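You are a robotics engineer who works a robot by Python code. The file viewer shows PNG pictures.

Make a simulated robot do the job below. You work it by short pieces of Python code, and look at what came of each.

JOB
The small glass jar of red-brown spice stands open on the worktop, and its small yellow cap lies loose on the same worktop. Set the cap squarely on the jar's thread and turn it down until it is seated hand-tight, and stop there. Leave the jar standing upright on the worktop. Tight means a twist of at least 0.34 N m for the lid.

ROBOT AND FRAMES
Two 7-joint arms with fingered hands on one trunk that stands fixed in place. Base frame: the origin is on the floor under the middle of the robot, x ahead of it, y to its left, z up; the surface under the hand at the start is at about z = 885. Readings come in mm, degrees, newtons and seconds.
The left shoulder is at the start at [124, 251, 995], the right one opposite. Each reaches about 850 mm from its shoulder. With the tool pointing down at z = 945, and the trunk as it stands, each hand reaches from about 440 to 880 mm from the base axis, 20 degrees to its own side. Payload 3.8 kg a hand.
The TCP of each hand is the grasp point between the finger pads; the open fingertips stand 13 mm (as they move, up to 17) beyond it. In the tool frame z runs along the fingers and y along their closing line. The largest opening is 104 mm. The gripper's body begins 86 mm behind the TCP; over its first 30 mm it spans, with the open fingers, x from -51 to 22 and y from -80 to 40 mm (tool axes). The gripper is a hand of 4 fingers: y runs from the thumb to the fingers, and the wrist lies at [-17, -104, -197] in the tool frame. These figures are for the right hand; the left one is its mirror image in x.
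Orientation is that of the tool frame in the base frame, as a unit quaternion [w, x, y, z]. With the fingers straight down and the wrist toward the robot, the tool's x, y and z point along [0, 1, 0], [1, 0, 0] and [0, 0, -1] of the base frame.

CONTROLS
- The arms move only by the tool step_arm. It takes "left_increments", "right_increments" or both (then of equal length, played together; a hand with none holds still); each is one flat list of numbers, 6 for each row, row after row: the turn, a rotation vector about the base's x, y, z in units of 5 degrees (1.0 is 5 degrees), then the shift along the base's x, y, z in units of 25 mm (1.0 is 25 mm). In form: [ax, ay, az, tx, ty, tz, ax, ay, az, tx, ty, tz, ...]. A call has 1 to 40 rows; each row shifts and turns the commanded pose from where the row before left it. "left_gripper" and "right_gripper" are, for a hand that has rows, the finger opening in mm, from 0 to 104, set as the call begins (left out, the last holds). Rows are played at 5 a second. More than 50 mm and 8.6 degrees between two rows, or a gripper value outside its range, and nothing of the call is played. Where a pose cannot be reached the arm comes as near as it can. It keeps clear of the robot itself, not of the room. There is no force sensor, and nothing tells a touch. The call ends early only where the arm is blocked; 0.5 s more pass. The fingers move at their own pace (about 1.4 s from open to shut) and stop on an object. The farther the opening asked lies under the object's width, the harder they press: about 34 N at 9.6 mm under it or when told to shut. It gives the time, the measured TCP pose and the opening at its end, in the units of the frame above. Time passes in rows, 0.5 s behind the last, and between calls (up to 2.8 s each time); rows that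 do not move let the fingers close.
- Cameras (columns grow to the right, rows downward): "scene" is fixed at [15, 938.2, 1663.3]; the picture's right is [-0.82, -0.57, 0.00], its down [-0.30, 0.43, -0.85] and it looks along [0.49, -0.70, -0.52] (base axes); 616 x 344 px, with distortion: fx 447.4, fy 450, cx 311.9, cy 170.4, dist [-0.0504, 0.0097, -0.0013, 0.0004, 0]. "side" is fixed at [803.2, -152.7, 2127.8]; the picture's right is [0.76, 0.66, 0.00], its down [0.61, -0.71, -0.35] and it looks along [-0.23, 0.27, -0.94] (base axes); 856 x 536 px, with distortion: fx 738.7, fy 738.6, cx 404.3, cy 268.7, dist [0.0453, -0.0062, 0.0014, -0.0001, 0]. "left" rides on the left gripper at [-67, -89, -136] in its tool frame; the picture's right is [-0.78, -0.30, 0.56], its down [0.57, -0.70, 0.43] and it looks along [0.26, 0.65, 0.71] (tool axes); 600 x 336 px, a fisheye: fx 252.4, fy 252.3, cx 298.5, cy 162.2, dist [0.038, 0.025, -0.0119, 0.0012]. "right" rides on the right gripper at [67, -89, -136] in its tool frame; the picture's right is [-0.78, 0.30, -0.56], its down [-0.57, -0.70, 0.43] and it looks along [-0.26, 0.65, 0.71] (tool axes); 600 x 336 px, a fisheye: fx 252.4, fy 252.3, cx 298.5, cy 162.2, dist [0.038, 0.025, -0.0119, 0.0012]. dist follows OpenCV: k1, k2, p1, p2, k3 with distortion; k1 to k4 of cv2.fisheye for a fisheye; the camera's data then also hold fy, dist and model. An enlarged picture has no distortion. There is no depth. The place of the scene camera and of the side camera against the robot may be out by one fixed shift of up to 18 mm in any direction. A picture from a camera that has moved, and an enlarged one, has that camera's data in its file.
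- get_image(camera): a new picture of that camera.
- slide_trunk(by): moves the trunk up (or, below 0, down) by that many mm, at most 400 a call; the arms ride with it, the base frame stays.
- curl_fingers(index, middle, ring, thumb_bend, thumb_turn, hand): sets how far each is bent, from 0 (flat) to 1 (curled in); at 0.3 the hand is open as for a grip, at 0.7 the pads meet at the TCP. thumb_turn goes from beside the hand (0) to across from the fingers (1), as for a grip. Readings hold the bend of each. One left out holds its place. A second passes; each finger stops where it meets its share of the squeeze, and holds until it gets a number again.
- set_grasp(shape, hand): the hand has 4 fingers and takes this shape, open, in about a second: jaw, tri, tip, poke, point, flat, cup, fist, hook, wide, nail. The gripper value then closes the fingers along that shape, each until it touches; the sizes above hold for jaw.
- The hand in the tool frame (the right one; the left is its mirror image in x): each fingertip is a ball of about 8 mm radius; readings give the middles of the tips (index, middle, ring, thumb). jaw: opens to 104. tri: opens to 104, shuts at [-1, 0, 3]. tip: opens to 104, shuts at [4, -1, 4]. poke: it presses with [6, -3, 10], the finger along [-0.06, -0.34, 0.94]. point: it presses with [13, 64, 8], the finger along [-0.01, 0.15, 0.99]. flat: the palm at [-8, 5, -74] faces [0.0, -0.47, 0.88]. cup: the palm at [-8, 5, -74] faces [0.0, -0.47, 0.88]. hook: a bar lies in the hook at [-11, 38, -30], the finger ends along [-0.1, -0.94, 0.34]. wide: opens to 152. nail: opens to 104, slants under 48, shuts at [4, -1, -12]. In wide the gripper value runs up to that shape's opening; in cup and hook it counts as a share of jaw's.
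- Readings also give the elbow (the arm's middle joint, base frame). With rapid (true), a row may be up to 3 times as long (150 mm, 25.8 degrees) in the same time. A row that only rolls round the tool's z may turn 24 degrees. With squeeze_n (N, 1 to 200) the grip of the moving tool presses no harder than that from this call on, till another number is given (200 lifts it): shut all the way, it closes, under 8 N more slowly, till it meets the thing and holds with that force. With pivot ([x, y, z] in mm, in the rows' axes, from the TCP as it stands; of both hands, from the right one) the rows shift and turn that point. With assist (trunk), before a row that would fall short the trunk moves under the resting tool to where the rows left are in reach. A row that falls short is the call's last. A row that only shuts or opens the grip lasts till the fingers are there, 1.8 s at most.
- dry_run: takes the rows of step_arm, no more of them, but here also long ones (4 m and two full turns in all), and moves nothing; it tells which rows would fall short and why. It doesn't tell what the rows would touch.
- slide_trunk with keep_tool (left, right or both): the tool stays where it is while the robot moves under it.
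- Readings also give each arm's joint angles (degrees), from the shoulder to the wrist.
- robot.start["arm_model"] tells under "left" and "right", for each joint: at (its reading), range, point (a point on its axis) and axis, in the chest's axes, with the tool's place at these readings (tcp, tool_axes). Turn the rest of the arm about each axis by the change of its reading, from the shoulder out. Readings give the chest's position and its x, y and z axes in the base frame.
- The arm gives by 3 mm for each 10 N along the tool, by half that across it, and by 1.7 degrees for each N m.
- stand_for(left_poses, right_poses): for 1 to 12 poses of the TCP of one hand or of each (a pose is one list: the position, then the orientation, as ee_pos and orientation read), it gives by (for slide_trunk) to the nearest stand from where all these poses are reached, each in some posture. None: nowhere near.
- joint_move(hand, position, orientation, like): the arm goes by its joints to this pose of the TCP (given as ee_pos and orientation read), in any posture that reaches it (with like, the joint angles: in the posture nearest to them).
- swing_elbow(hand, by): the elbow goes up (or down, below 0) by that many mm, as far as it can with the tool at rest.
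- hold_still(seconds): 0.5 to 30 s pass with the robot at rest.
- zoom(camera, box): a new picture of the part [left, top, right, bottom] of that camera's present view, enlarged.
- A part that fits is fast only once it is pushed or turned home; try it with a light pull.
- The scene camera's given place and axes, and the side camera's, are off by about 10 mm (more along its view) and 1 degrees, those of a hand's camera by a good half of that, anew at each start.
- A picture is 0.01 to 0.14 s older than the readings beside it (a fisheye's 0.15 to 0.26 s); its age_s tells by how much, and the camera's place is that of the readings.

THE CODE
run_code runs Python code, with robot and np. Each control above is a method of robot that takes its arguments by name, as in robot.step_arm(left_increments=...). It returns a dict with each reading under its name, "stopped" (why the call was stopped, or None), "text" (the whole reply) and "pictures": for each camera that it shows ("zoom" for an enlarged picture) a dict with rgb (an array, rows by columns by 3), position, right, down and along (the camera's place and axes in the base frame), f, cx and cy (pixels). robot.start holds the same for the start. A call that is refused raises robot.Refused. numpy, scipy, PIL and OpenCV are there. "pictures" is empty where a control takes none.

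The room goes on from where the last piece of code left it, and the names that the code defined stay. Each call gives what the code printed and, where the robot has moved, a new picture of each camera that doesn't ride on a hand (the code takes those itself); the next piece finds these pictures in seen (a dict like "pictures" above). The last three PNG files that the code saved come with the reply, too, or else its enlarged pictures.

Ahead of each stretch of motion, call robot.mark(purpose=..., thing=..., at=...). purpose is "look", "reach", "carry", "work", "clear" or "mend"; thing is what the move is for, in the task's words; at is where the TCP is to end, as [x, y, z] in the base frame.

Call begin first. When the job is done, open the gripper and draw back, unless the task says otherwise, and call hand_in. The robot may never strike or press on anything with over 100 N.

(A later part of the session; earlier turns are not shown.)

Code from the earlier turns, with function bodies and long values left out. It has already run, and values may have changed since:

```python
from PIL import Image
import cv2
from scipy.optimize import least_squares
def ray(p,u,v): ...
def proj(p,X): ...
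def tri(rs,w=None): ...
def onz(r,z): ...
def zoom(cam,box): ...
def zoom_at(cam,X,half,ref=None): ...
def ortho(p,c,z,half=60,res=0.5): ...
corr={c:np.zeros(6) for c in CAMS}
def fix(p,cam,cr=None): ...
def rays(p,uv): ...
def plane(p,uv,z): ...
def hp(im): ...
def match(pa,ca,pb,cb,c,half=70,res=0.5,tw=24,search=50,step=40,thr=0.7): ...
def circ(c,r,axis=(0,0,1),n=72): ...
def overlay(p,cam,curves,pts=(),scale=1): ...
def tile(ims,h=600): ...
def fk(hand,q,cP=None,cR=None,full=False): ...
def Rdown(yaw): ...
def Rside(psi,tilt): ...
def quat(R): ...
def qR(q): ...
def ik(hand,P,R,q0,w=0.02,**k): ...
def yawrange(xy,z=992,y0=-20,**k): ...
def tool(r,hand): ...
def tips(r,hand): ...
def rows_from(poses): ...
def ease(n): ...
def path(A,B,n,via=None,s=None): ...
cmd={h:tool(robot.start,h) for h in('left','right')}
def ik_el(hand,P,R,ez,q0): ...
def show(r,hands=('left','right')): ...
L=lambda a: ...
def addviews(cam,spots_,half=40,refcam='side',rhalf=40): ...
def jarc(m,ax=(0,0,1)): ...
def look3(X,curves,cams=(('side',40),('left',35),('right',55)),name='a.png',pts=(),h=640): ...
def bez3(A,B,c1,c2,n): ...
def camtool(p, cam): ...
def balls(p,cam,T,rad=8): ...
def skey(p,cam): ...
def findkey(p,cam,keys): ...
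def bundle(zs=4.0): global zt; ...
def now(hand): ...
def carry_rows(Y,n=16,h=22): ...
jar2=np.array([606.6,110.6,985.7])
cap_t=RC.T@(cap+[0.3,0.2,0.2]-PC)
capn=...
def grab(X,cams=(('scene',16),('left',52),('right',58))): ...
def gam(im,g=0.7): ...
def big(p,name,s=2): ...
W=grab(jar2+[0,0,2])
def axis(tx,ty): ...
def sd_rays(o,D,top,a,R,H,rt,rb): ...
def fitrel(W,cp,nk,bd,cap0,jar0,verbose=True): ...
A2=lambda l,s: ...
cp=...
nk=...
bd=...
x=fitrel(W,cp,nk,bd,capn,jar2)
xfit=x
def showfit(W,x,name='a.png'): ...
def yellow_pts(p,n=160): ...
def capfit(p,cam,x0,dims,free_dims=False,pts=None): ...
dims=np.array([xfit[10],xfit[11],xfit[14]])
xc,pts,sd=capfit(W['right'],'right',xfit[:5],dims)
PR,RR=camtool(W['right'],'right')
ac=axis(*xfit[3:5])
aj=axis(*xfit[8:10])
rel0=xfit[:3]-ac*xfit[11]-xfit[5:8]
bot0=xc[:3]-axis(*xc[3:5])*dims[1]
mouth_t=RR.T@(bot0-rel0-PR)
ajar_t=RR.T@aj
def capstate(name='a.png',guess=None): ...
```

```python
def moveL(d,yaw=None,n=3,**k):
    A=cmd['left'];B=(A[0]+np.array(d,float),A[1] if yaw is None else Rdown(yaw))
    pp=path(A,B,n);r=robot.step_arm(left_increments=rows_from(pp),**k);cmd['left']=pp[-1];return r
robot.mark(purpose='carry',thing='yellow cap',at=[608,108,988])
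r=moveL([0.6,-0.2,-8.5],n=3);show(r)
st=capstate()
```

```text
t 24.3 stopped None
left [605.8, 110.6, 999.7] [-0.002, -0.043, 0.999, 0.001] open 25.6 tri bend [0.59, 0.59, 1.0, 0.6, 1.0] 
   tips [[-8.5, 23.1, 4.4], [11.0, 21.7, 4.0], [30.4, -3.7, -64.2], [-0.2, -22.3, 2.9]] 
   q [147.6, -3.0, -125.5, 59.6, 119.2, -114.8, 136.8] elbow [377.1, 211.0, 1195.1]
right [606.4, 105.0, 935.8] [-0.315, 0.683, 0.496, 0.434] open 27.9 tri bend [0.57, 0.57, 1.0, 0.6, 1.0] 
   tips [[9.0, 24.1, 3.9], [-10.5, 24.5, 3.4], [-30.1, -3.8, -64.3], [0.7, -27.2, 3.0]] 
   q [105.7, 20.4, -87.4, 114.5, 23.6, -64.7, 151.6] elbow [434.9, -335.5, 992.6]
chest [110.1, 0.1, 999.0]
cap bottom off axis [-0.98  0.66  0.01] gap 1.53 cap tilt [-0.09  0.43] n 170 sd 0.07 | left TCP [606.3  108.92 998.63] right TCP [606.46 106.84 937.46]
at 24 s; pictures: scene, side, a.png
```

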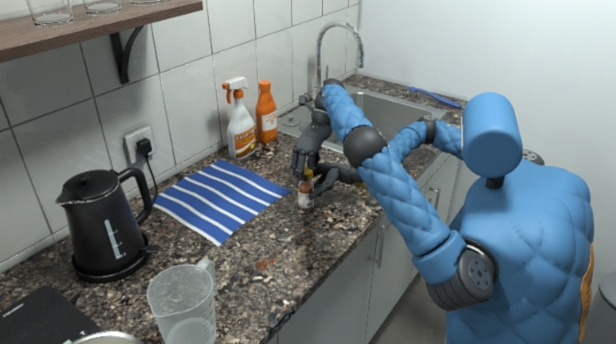

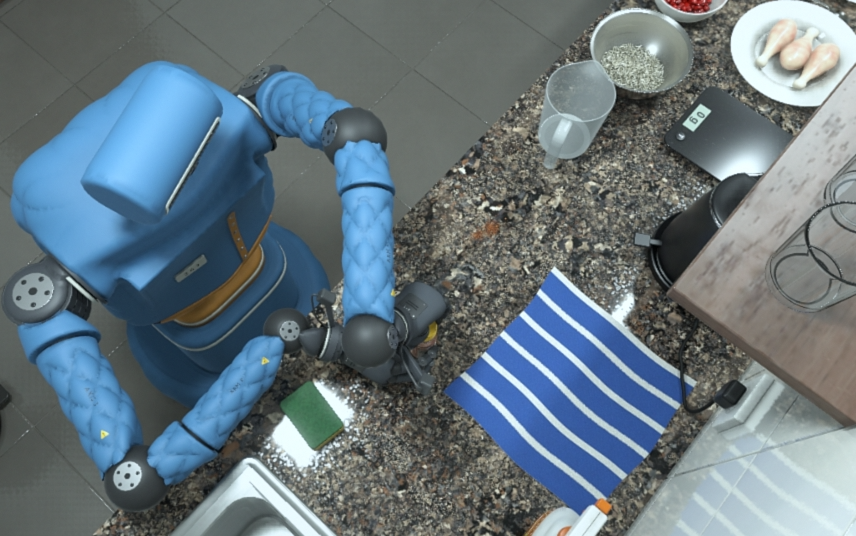

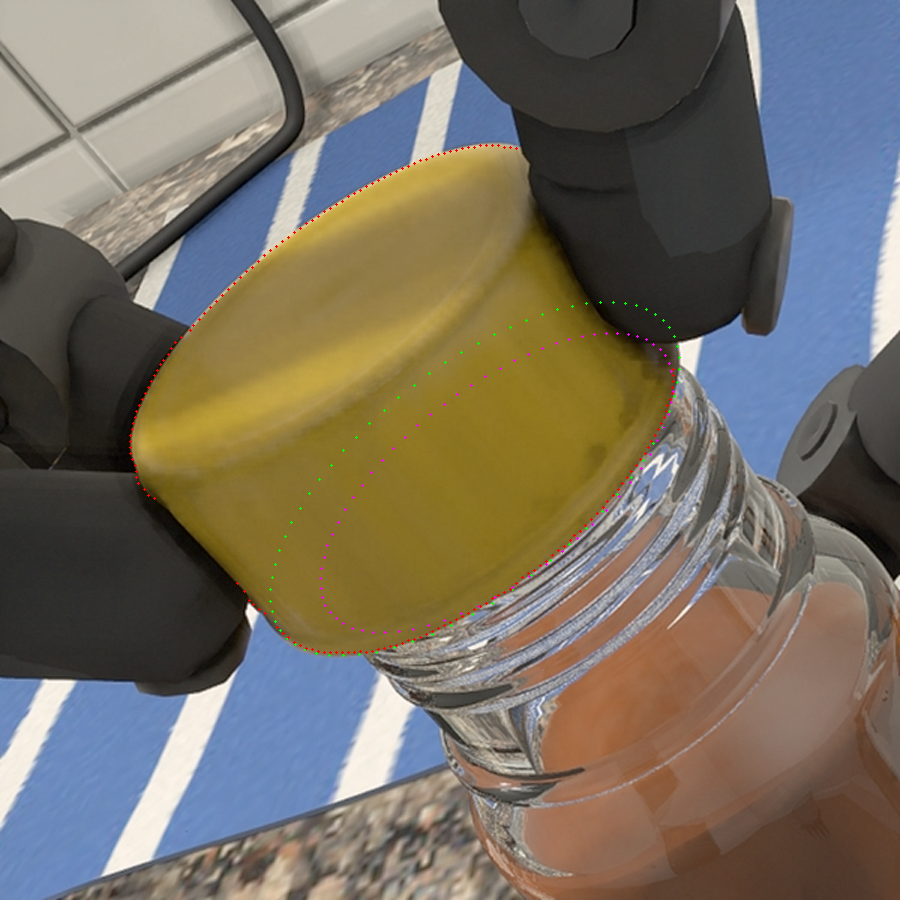

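```python
def goL(pts,**k):
    pp=[cmd['left']]+pts;r=robot.step_arm(left_increments=rows_from(pp),**k);cmd['left']=pp[-1];return r
A=cmd['left']
r=goL([(A[0]+np.array(d),A[1]) for d in [(1.0,-0.7,-0.6),(1.0,-0.7,-3),(1.0,-0.7,-6),(1.0,-0.7,-9)]]);show(r)
st=capstate()
```

```text
t 25.4 stopped None
left [607.2, 110.2, 996.6] [0.0, -0.042, 0.999, 0.005] open 25.9 tri bend [0.59, 0.6, 1.0, 0.6, 1.0] 
   tips [[-9.1, 21.7, 3.7], [11.4, 21.8, 3.4], [30.4, -3.7, -64.2], [-1.3, -24.3, 3.2]] 
   q [146.3, -2.6, -123.7, 59.4, 117.2, -115.7, 137.6] elbow [382.0, 215.2, 1192.3]
right [606.0, 105.2, 936.4] [-0.315, 0.683, 0.496, 0.435] open 27.8 tri bend [0.58, 0.57, 1.0, 0.6, 1.0] 
   tips [[9.0, 24.1, 3.9], [-10.5, 24.5, 3.4], [-30.1, -3.8, -64.3], [-1.0, -26.7, 3.3]] 
   q [105.8, 20.3, -87.4, 114.5, 23.7, -64.7, 151.6] elbow [435.6, -332.6, 995.0]
chest [109.2, -0.3, 999.8]
cap bottom off axis [-0.21 -0.06  0.  ] gap -1.61 cap tilt [ 3.86 -0.09] n 165 sd 0.08 | left TCP [607.03 108.29 995.16] right TCP [606.06 107.03 938.05]
at 25 s; pictures: scene, side, a.png
```

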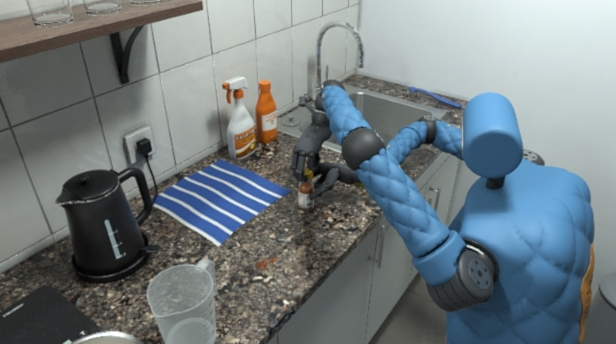

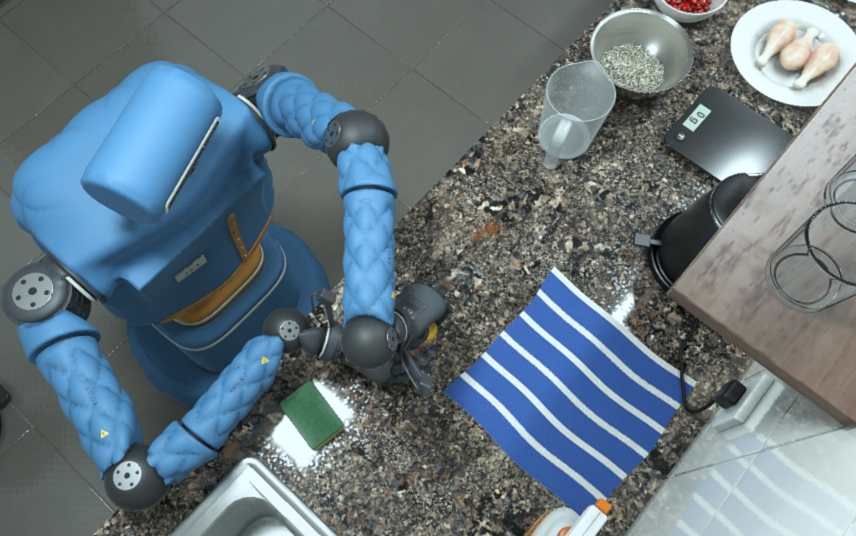

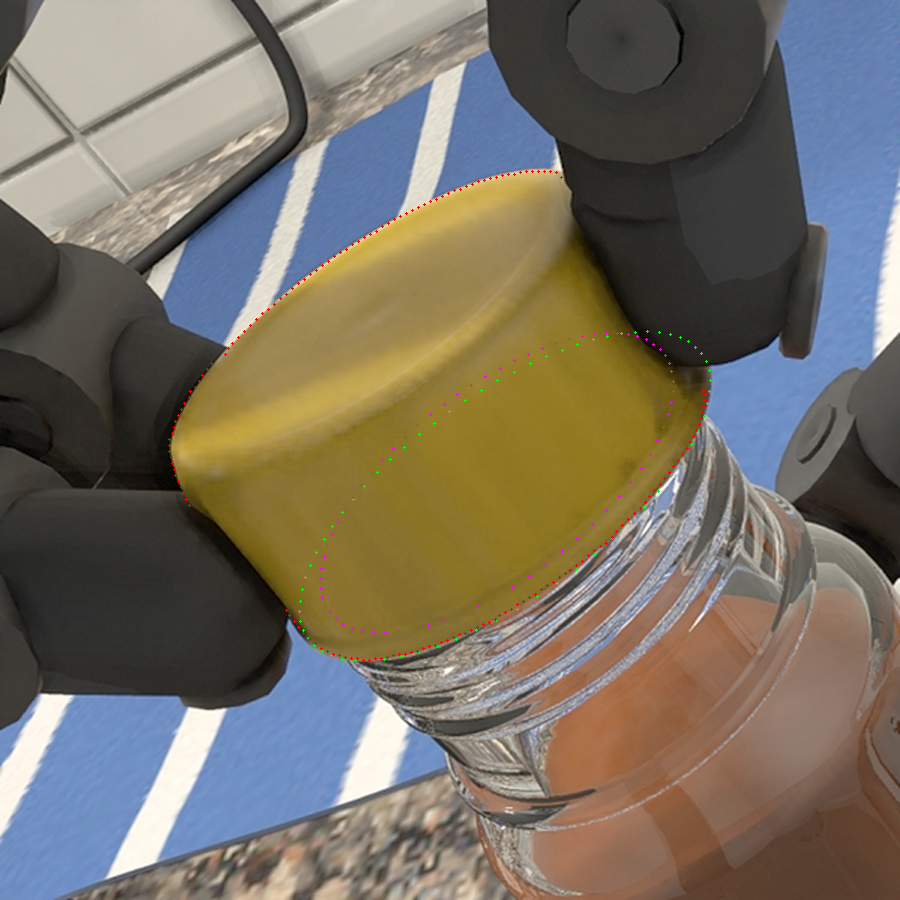

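```python
W2=grab(jar2+[0,0,2])
big(W2['scene'],'s.png',3);big(W2['left'],'l.png');big(W2['right'],'r.png')
```

```text
at 25 s; pictures: s.png, l.png, r.png
```

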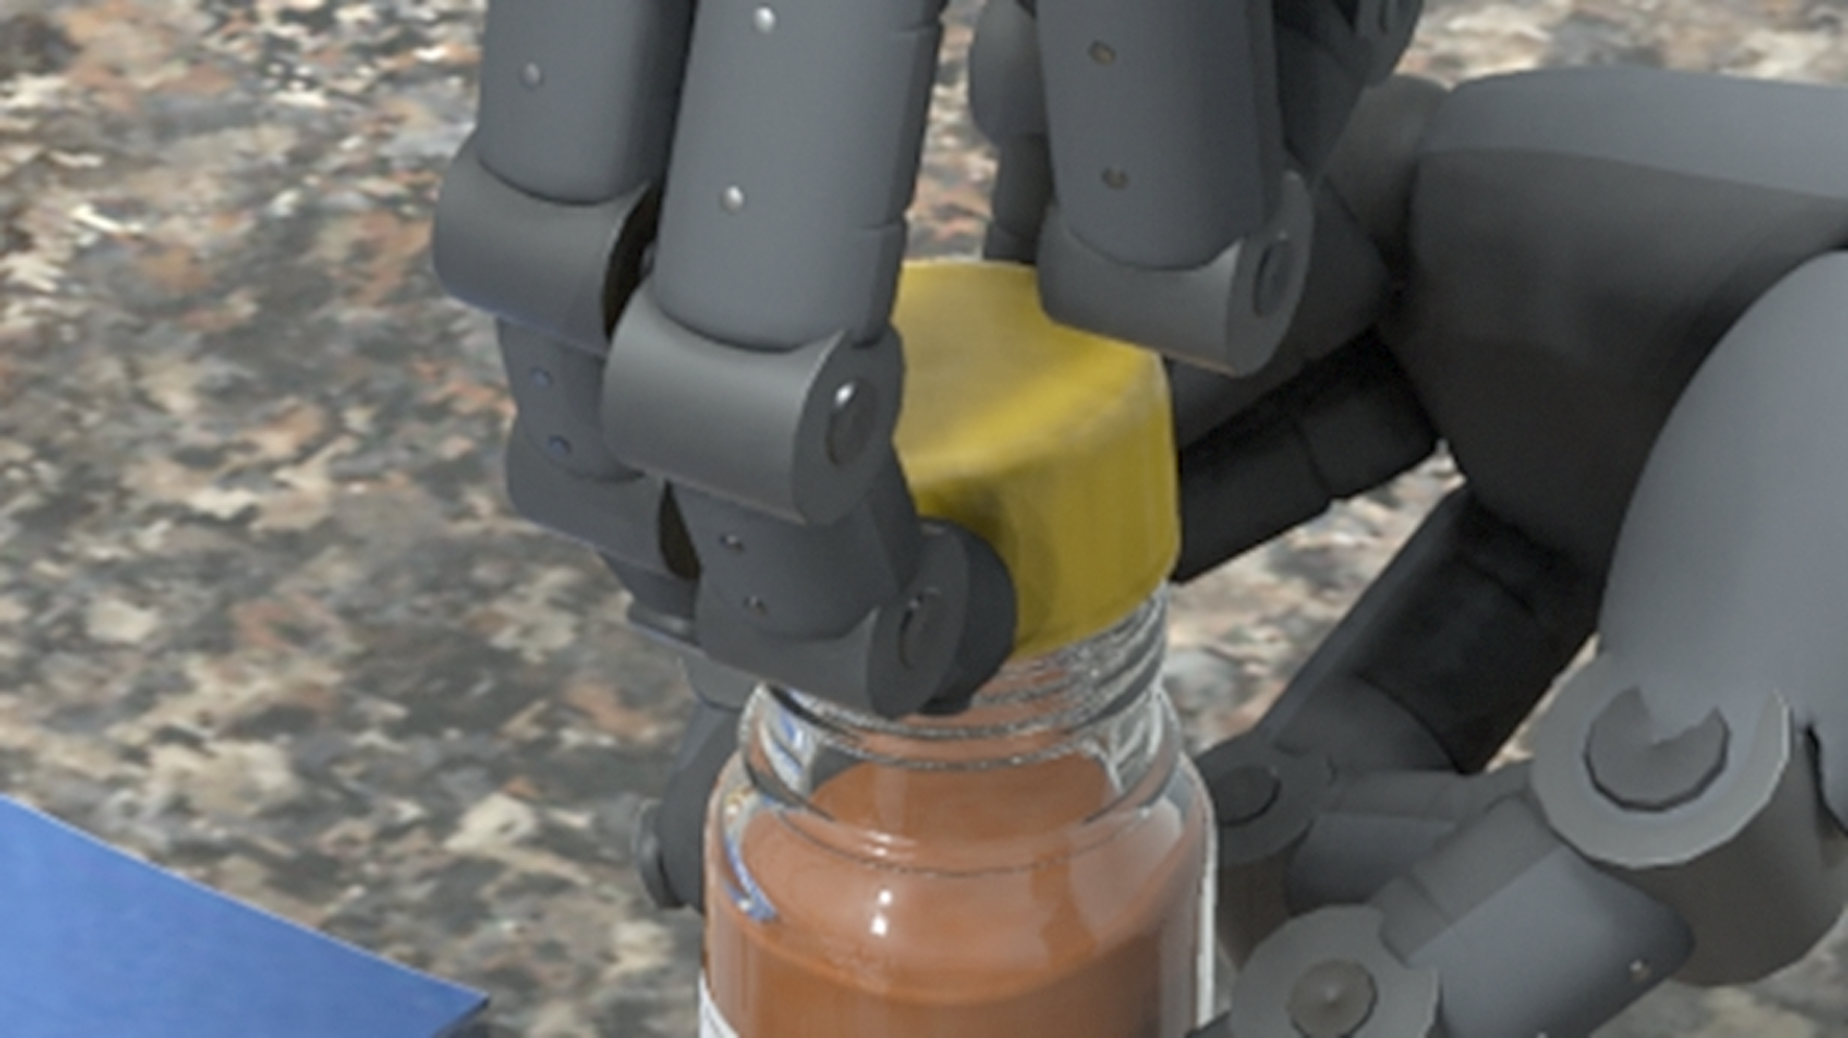

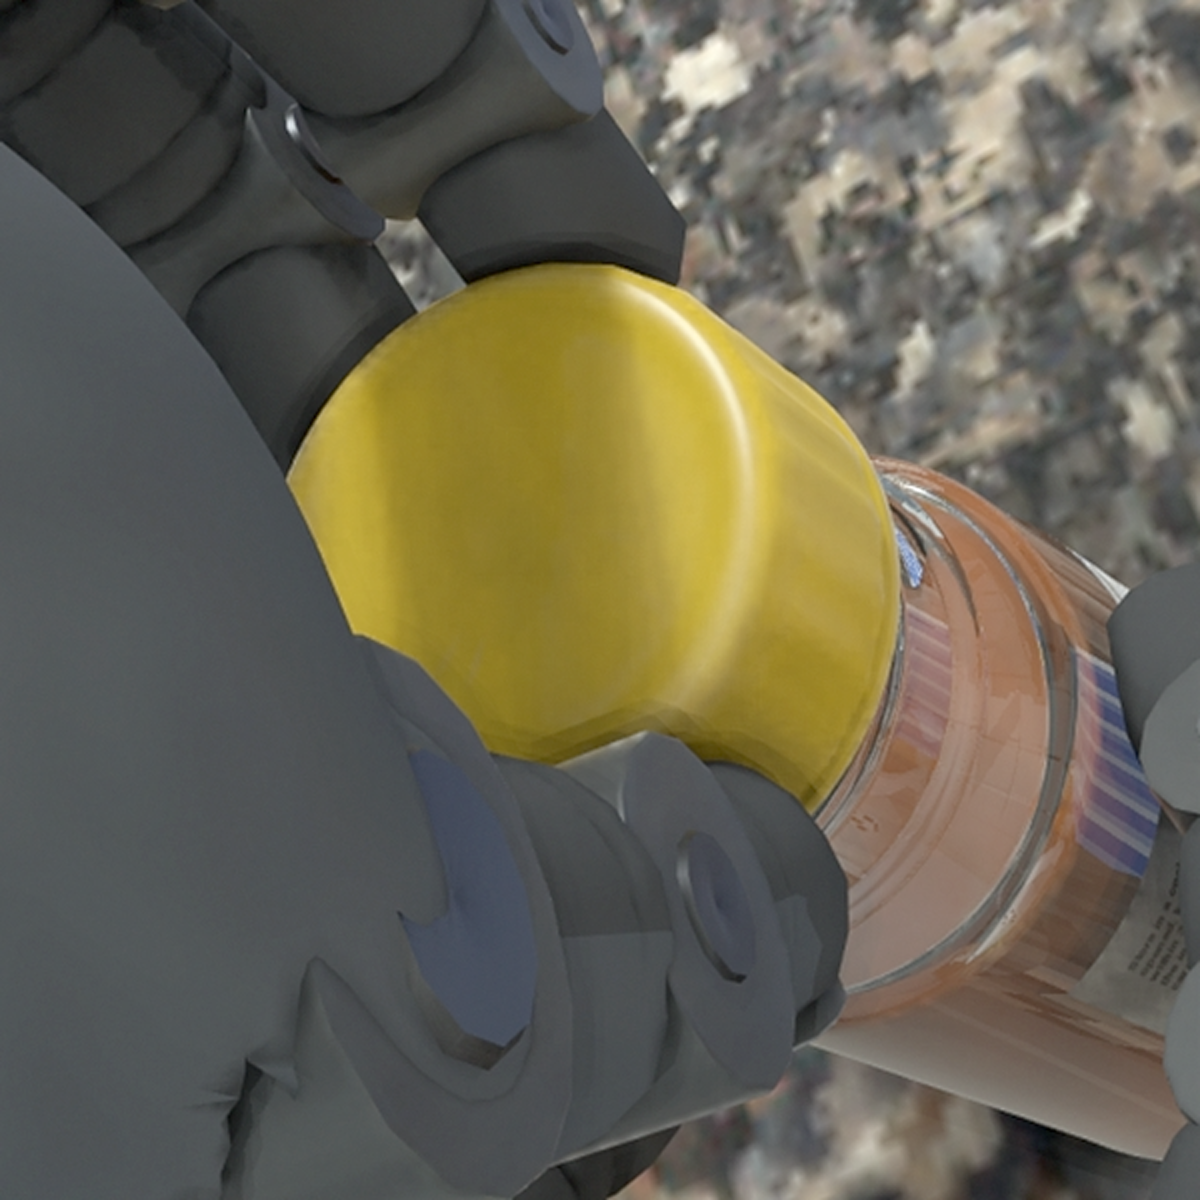

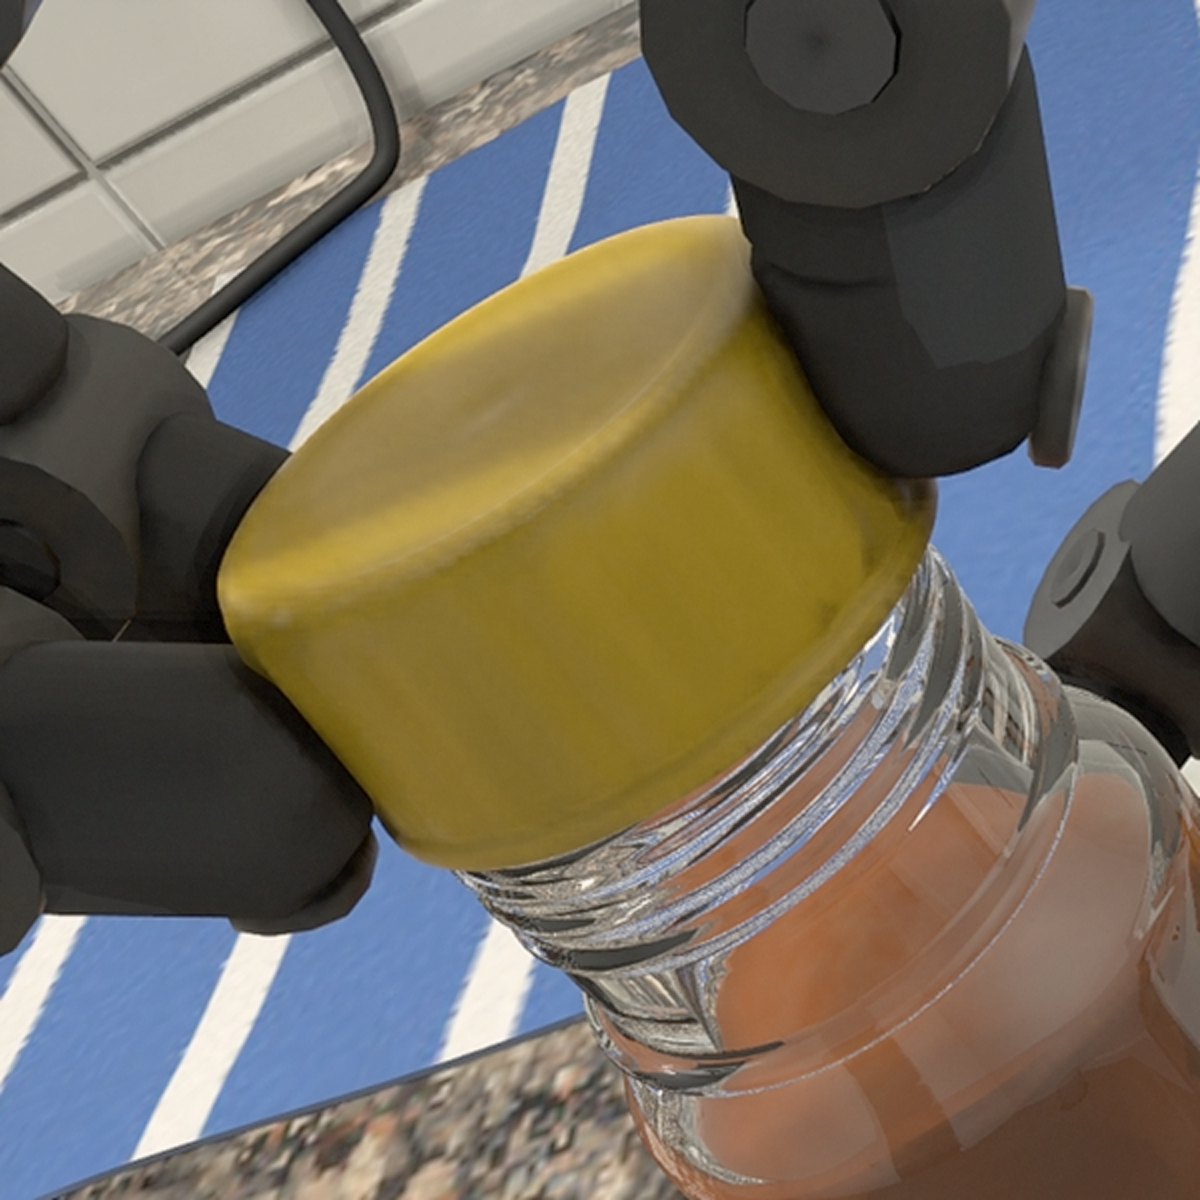

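```python
cp2={'right':A2([(730,217),(680,219),(600,241),(500,289),(400,357),(300,445),(240,520),(218,590),(232,640),(378,820),(410,855),(460,870),(520,867),(600,842),(700,789),(800,714),(880,630),(925,555),(937,505)],2),
    'left':A2([(295,460),(340,385),(400,328),(470,284),(550,263),(620,266),(680,287),(740,337),(800,382),(845,422),(880,480),(899,550),(900,620),(888,690),(858,755),(818,812)],2),
    'scene':A2([(915,262),(970,260),(1025,266),(1163,365),(1172,420),(1177,490),(1180,555),(1158,590),(1100,632),(1020,658)],3)}
nk2={'right':A2([(935,552),(965,595),(460,878),(497,920)],2),'scene':A2([(1167,600),(1166,640)],3)}
bd2={'right':A2([(655,1165),(683,1198),(1198,822)],2),'left':A2([(1010,519),(1070,552),(1125,590),(815,1042),(900,1074),(1000,1110),(1080,1140)],2),
    'scene':A2([(703,860),(700,1000),(1216,830),(1216,1000)],3)}
x2=fitrel(W2,cp2,nk2,bd2,xfit[:3]-[0,0,12],xfit[5:8]-[0,0,1.3]);showfit(W2,x2)
# jar shift in the fixed scene camera and in the right camera, by its outline
def shift(a,b,box):
    l,t,r_,bt=box;A_=cv2.cvtColor(a,cv2.COLOR_RGB2GRAY);B_=cv2.cvtColor(b,cv2.COLOR_RGB2GRAY)
    m=cv2.matchTemplate(B_[t-20:bt+20,l-20:r_+20],A_[t:bt,l:r_],cv2.TM_CCOEFF_NORMED);i,j=np.unravel_index(m.argmax(),m.shape);return j-20,i-20,m.max()
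print(shift(W['scene']['rgb'],W2['scene']['rgb'],(235,240,400,320)),W['scene']['f'],W2['scene']['f'],W['scene']['cx'],W2['scene']['cx'],W['scene']['cy'],W2['scene']['cy'])
```

```text
cap top [ 607.85  108.72 1002.34] tilt [ 3.84 -0.5 ] +- [0.3 0.3] 
jar [605.37 109.2  984.97] tilt [-0.28  0.83] +- [0.38 0.26] 
dims [19.39 18.34 17.41 21.51  2.73] shifts [ 0.25 -0.24 -0.51 -1.09  1.92 -0.05] rms 1.1602873211109879
cap bottom off axis [ 1.24 -0.3   0.01] gap -0.9426405813353709
(np.int64(4), np.int64(5), np.float32(0.8542423)) 4883.0 4883.0 383.0 383.0 112.4 112.4
at 25 s; pictures: a.png
```

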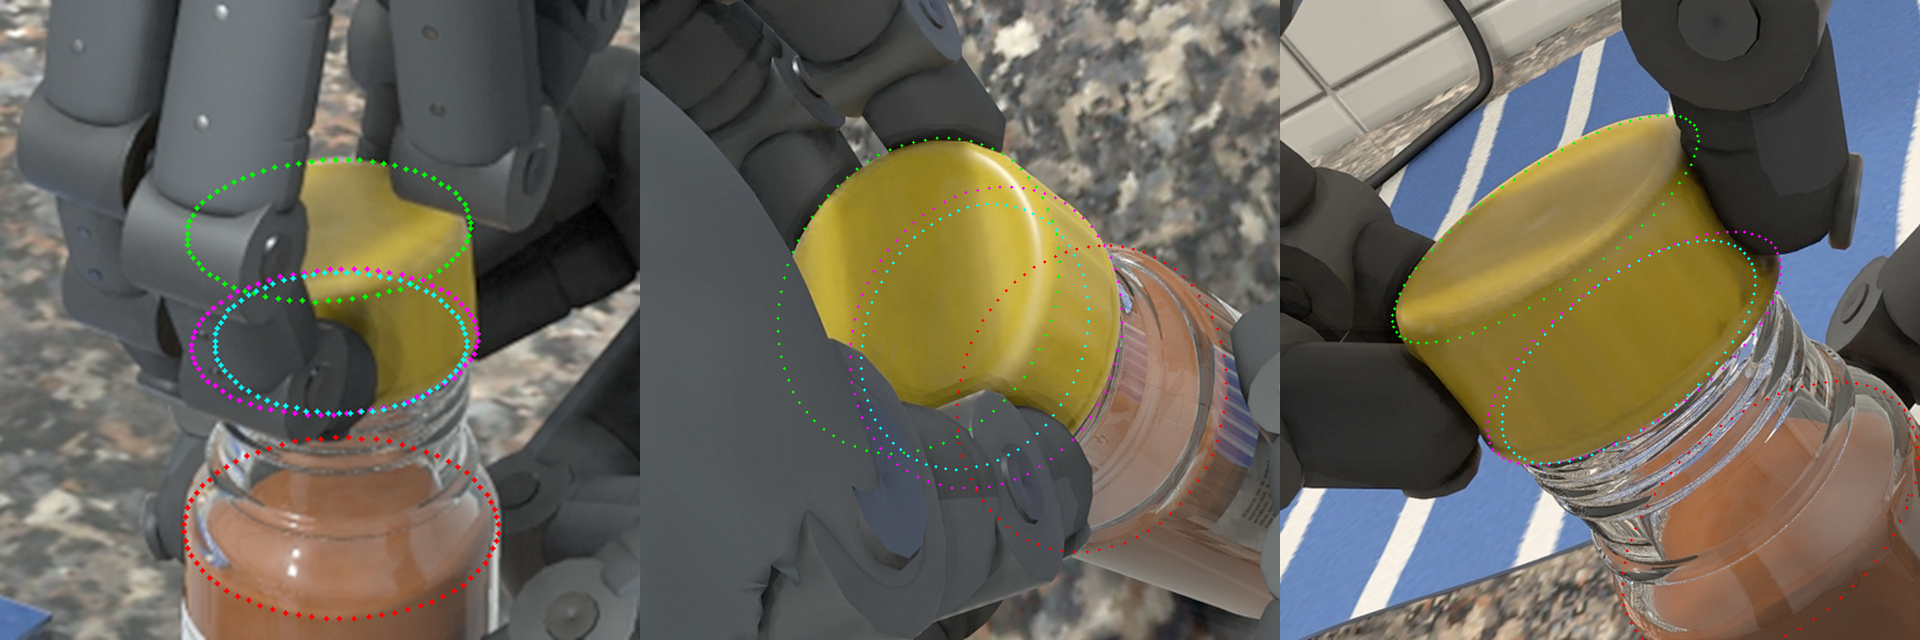

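```python
robot.mark(purpose='mend',thing='yellow cap',at=[606,109,997])
A=cmd['left'];Ar=cmd['right']
pl=[A]+[(A[0]+np.array(d),A[1]) for d in [(0,0,3.5),(-0.4,0.1,6.3),(-1.3,0.3,6.8)]]
prr=[Ar]+[(Ar[0]+np.array([0,0,-d]),Ar[1]) for d in (0.8,1.5,1.5)]
r=robot.step_arm(left_increments=rows_from(pl),right_increments=rows_from(prr));cmd['left']=pl[-1];cmd['right']=prr[-1];show(r)
st=capstate()
W3=grab(jar2+[0,0,2])
big(W3['scene'],'s.png',3);big(W3['left'],'l.png');big(W3['right'],'r.png')
```

```text
t 26.4 stopped None
left [606.1, 109.7, 997.1] [-0.001, -0.041, 0.999, 0.002] open 25.3 tri bend [0.59, 0.6, 1.0, 0.6, 1.0] 
   tips [[-9.1, 21.7, 3.7], [11.4, 21.8, 3.4], [30.4, -3.7, -64.2], [0.4, -22.7, 3.2]] 
   q [146.6, -2.3, -123.4, 59.9, 117.4, -115.8, 137.8] elbow [377.4, 215.3, 1191.2]
right [606.0, 107.5, 935.0] [-0.315, 0.682, 0.496, 0.435] open 27.9 tri bend [0.57, 0.57, 1.0, 0.6, 1.0] 
   tips [[9.0, 24.1, 3.9], [-11.3, 24.3, 4.0], [-30.1, -3.8, -64.3], [0.1, -26.8, 3.1]] 
   q [105.7, 20.4, -87.4, 114.7, 23.4, -64.9, 151.6] elbow [437.0, -336.2, 995.2]
chest [109.7, -0.3, 999.7]
cap bottom off axis [-0.87  0.2   0.01] gap -1.15 cap tilt [0.65 0.13] n 177 sd 0.09 | left TCP [605.21 108.08 998.04] right TCP [606.92 105.16 937.27]
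at 26 s; pictures: scene, side, s.png, l.png, r.png
```

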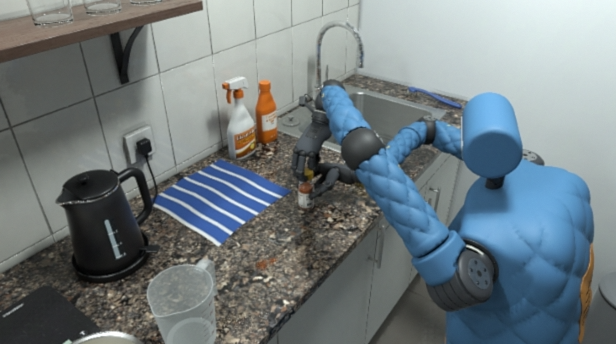

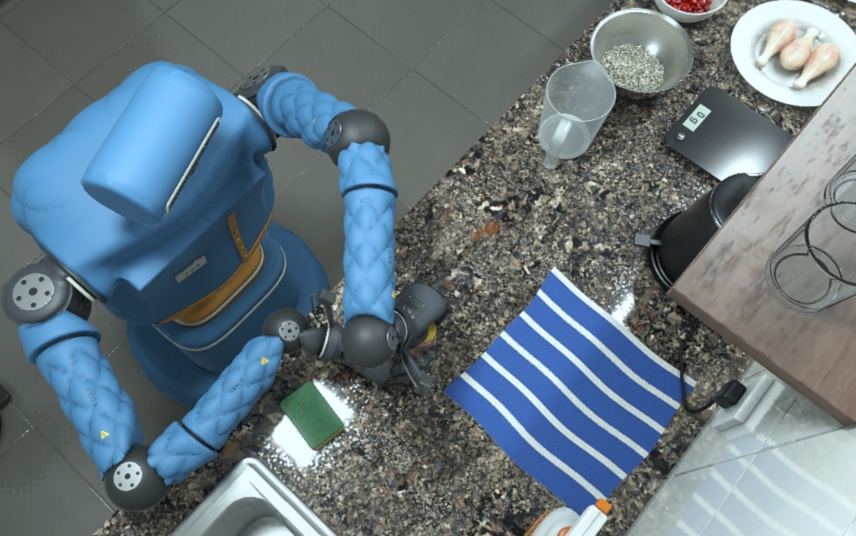

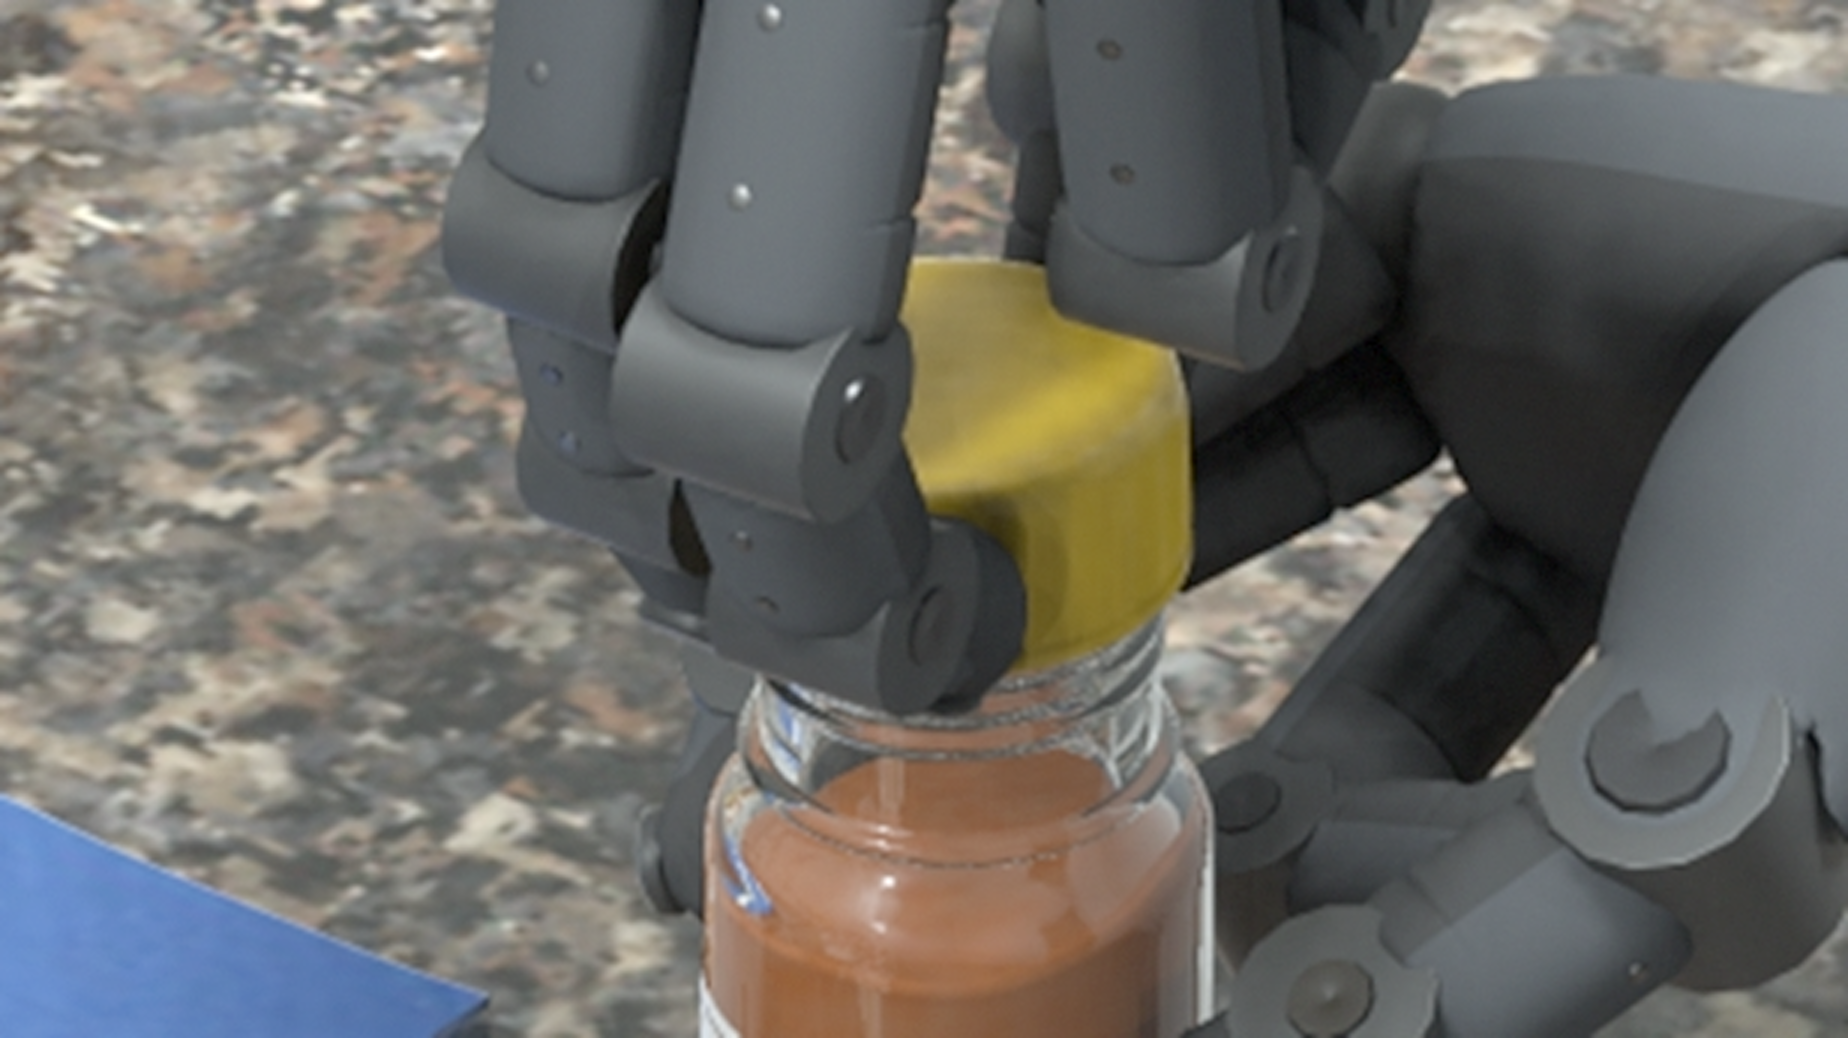

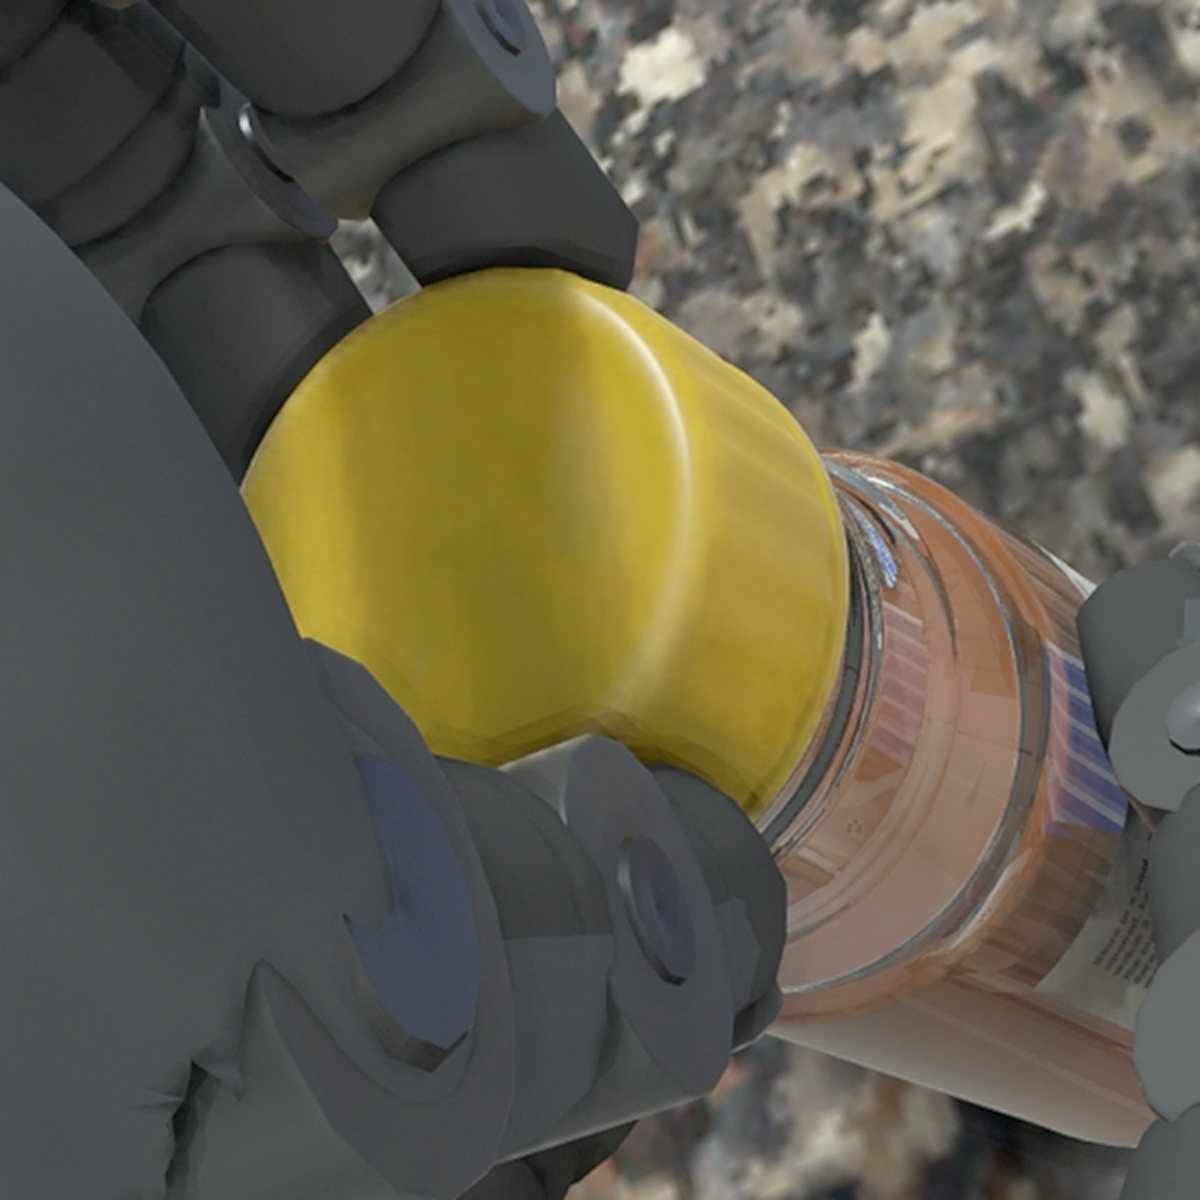

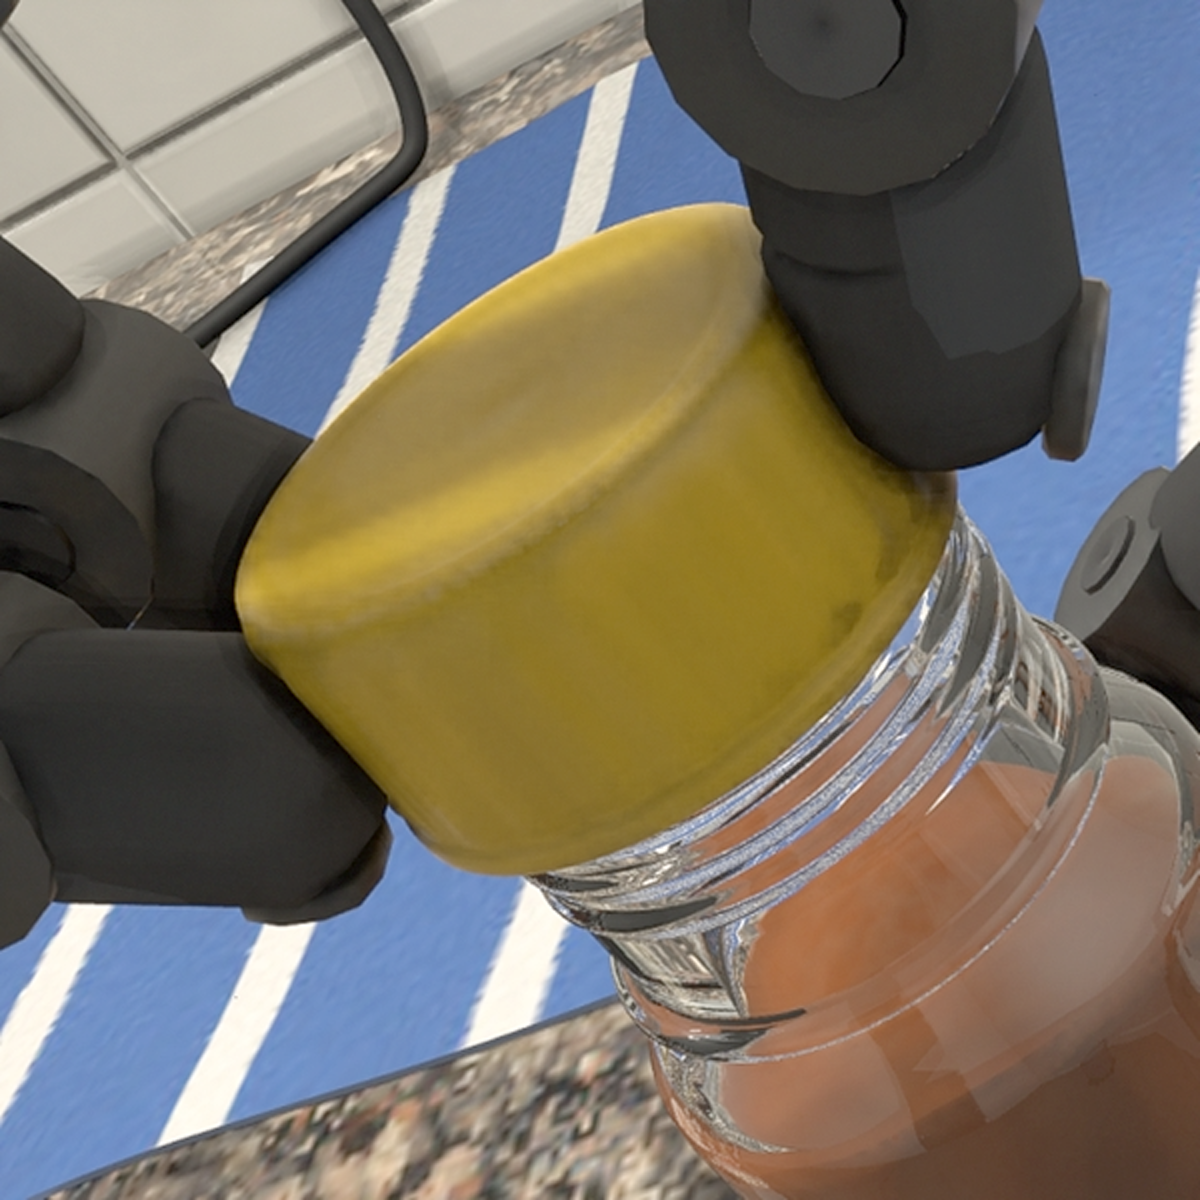

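```python
cp3={'right':st[3] is not None and capfit(W3['right'],'right',st[2],dims)[1][::5],
    'left':A2([(248,482),(290,398),(350,335),(420,290),(500,268),(570,271),(630,293),(690,335),(750,376),(795,417),(830,475),(849,550),(848,620),(836,690),(808,755),(762,814)],2),
    'scene':A2([(925,258),(980,258),(1040,266),(1176,355),(1189,410),(1191,490),(1193,560),(1172,603),(1110,644),(1030,672)],3)}
nk3={'right':A2([(963,510),(997,568),(530,883),(565,918)],2),'scene':A2([(1165,625)],3)}
bd3={'right':A2([(680,1140),(728,1198),(1198,757)],2),'left':A2([(980,512),(1040,549),(1090,584),(775,1036),(860,1067),(960,1103),(1050,1132)],2),
    'scene':A2([(703,860),(700,1000),(1215,830),(1215,1000)],3)}
x3=fitrel(W3,cp3,nk3,bd3,xfit[:3]-[1,0,12],xfit[5:8]-[1,0,0.5]);showfit(W3,x3)
```

```text
cap top [ 607.42  108.64 1002.73] tilt [1.11 0.28] +- [0.29 0.28] 
jar [607.45 108.07 984.74] tilt [0.89 0.  ] +- [0.34 0.24] 
dims [19.38 18.54 17.36 21.7   2.99] shifts [-0.75 -0.82  2.46 -1.33  0.57 -0.1 ] rms 0.982898088320079
cap bottom off axis [-0.39  0.48  0.01] gap -0.5525748895072559
at 26 s; pictures: a.png
```

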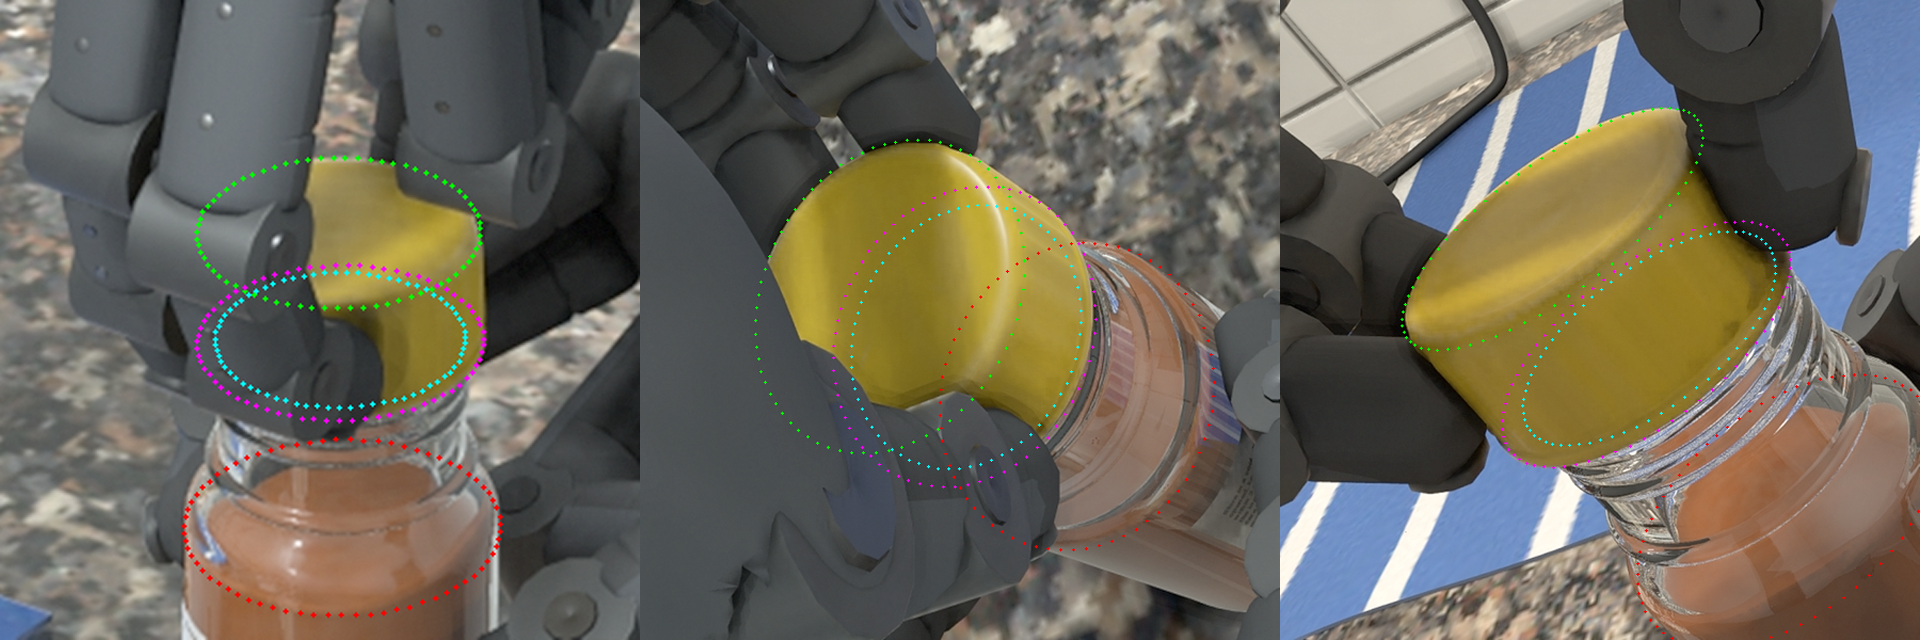

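```python
def rebase(W,x):
    global mouth_t,ajar_t
    xc,pts,sd=capfit(W['right'],'right',x[:5],dims)
    PR,RR=camtool(W['right'],'right');ac=axis(*x[3:5]);aj=axis(*x[8:10])
    rel0=x[:3]-ac*x[11]-x[5:8];bot0=xc[:3]-axis(*xc[3:5])*dims[1]
    mouth_t=RR.T@(bot0-rel0-PR);ajar_t=RR.T@aj
rebase(W3,x3)
robot.mark(purpose='carry',thing='yellow cap',at=[606,109,990])
A=cmd['left']
r=goL([(A[0]+np.array(d),A[1]) for d in [(0.1,-0.45,-0.8),(0.1,-0.45,-2.5),(0.1,-0.45,-4.5)]]);show(r)
st=capstate()
W4=grab(jar2+[0,0,2],cams=(('scene',16),));big(W4['scene'],'s.png',3)
```

```text
t 27.3 stopped None
left [606.1, 109.2, 992.8] [-0.001, -0.041, 0.999, 0.002] open 25.3 tri bend [0.59, 0.6, 1.0, 0.6, 1.0] 
   tips [[-9.1, 21.7, 3.7], [11.4, 21.8, 3.4], [30.4, -3.7, -64.2], [0.4, -22.7, 3.2]] 
   q [146.3, -2.2, -123.4, 60.4, 117.4, -115.4, 138.4] elbow [381.4, 214.8, 1189.7]
right [605.9, 107.7, 935.0] [-0.315, 0.682, 0.496, 0.435] open 27.9 tri bend [0.57, 0.57, 1.0, 0.6, 1.0] 
   tips [[9.0, 24.1, 3.9], [-11.3, 24.3, 4.0], [-30.1, -3.8, -64.3], [0.1, -26.8, 3.1]] 
   q [105.7, 20.4, -87.4, 114.7, 23.4, -64.9, 151.6] elbow [437.0, -336.2, 995.2]
chest [109.7, -0.3, 999.8]
cap bottom off axis [-0.6  -0.24  0.01] gap -3.15 cap tilt [0.73 0.25] n 169 sd 0.08 | left TCP [606.96 107.05 992.75] right TCP [606.81 105.3  937.28]
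at 27 s; pictures: scene, side, a.png, s.png
```

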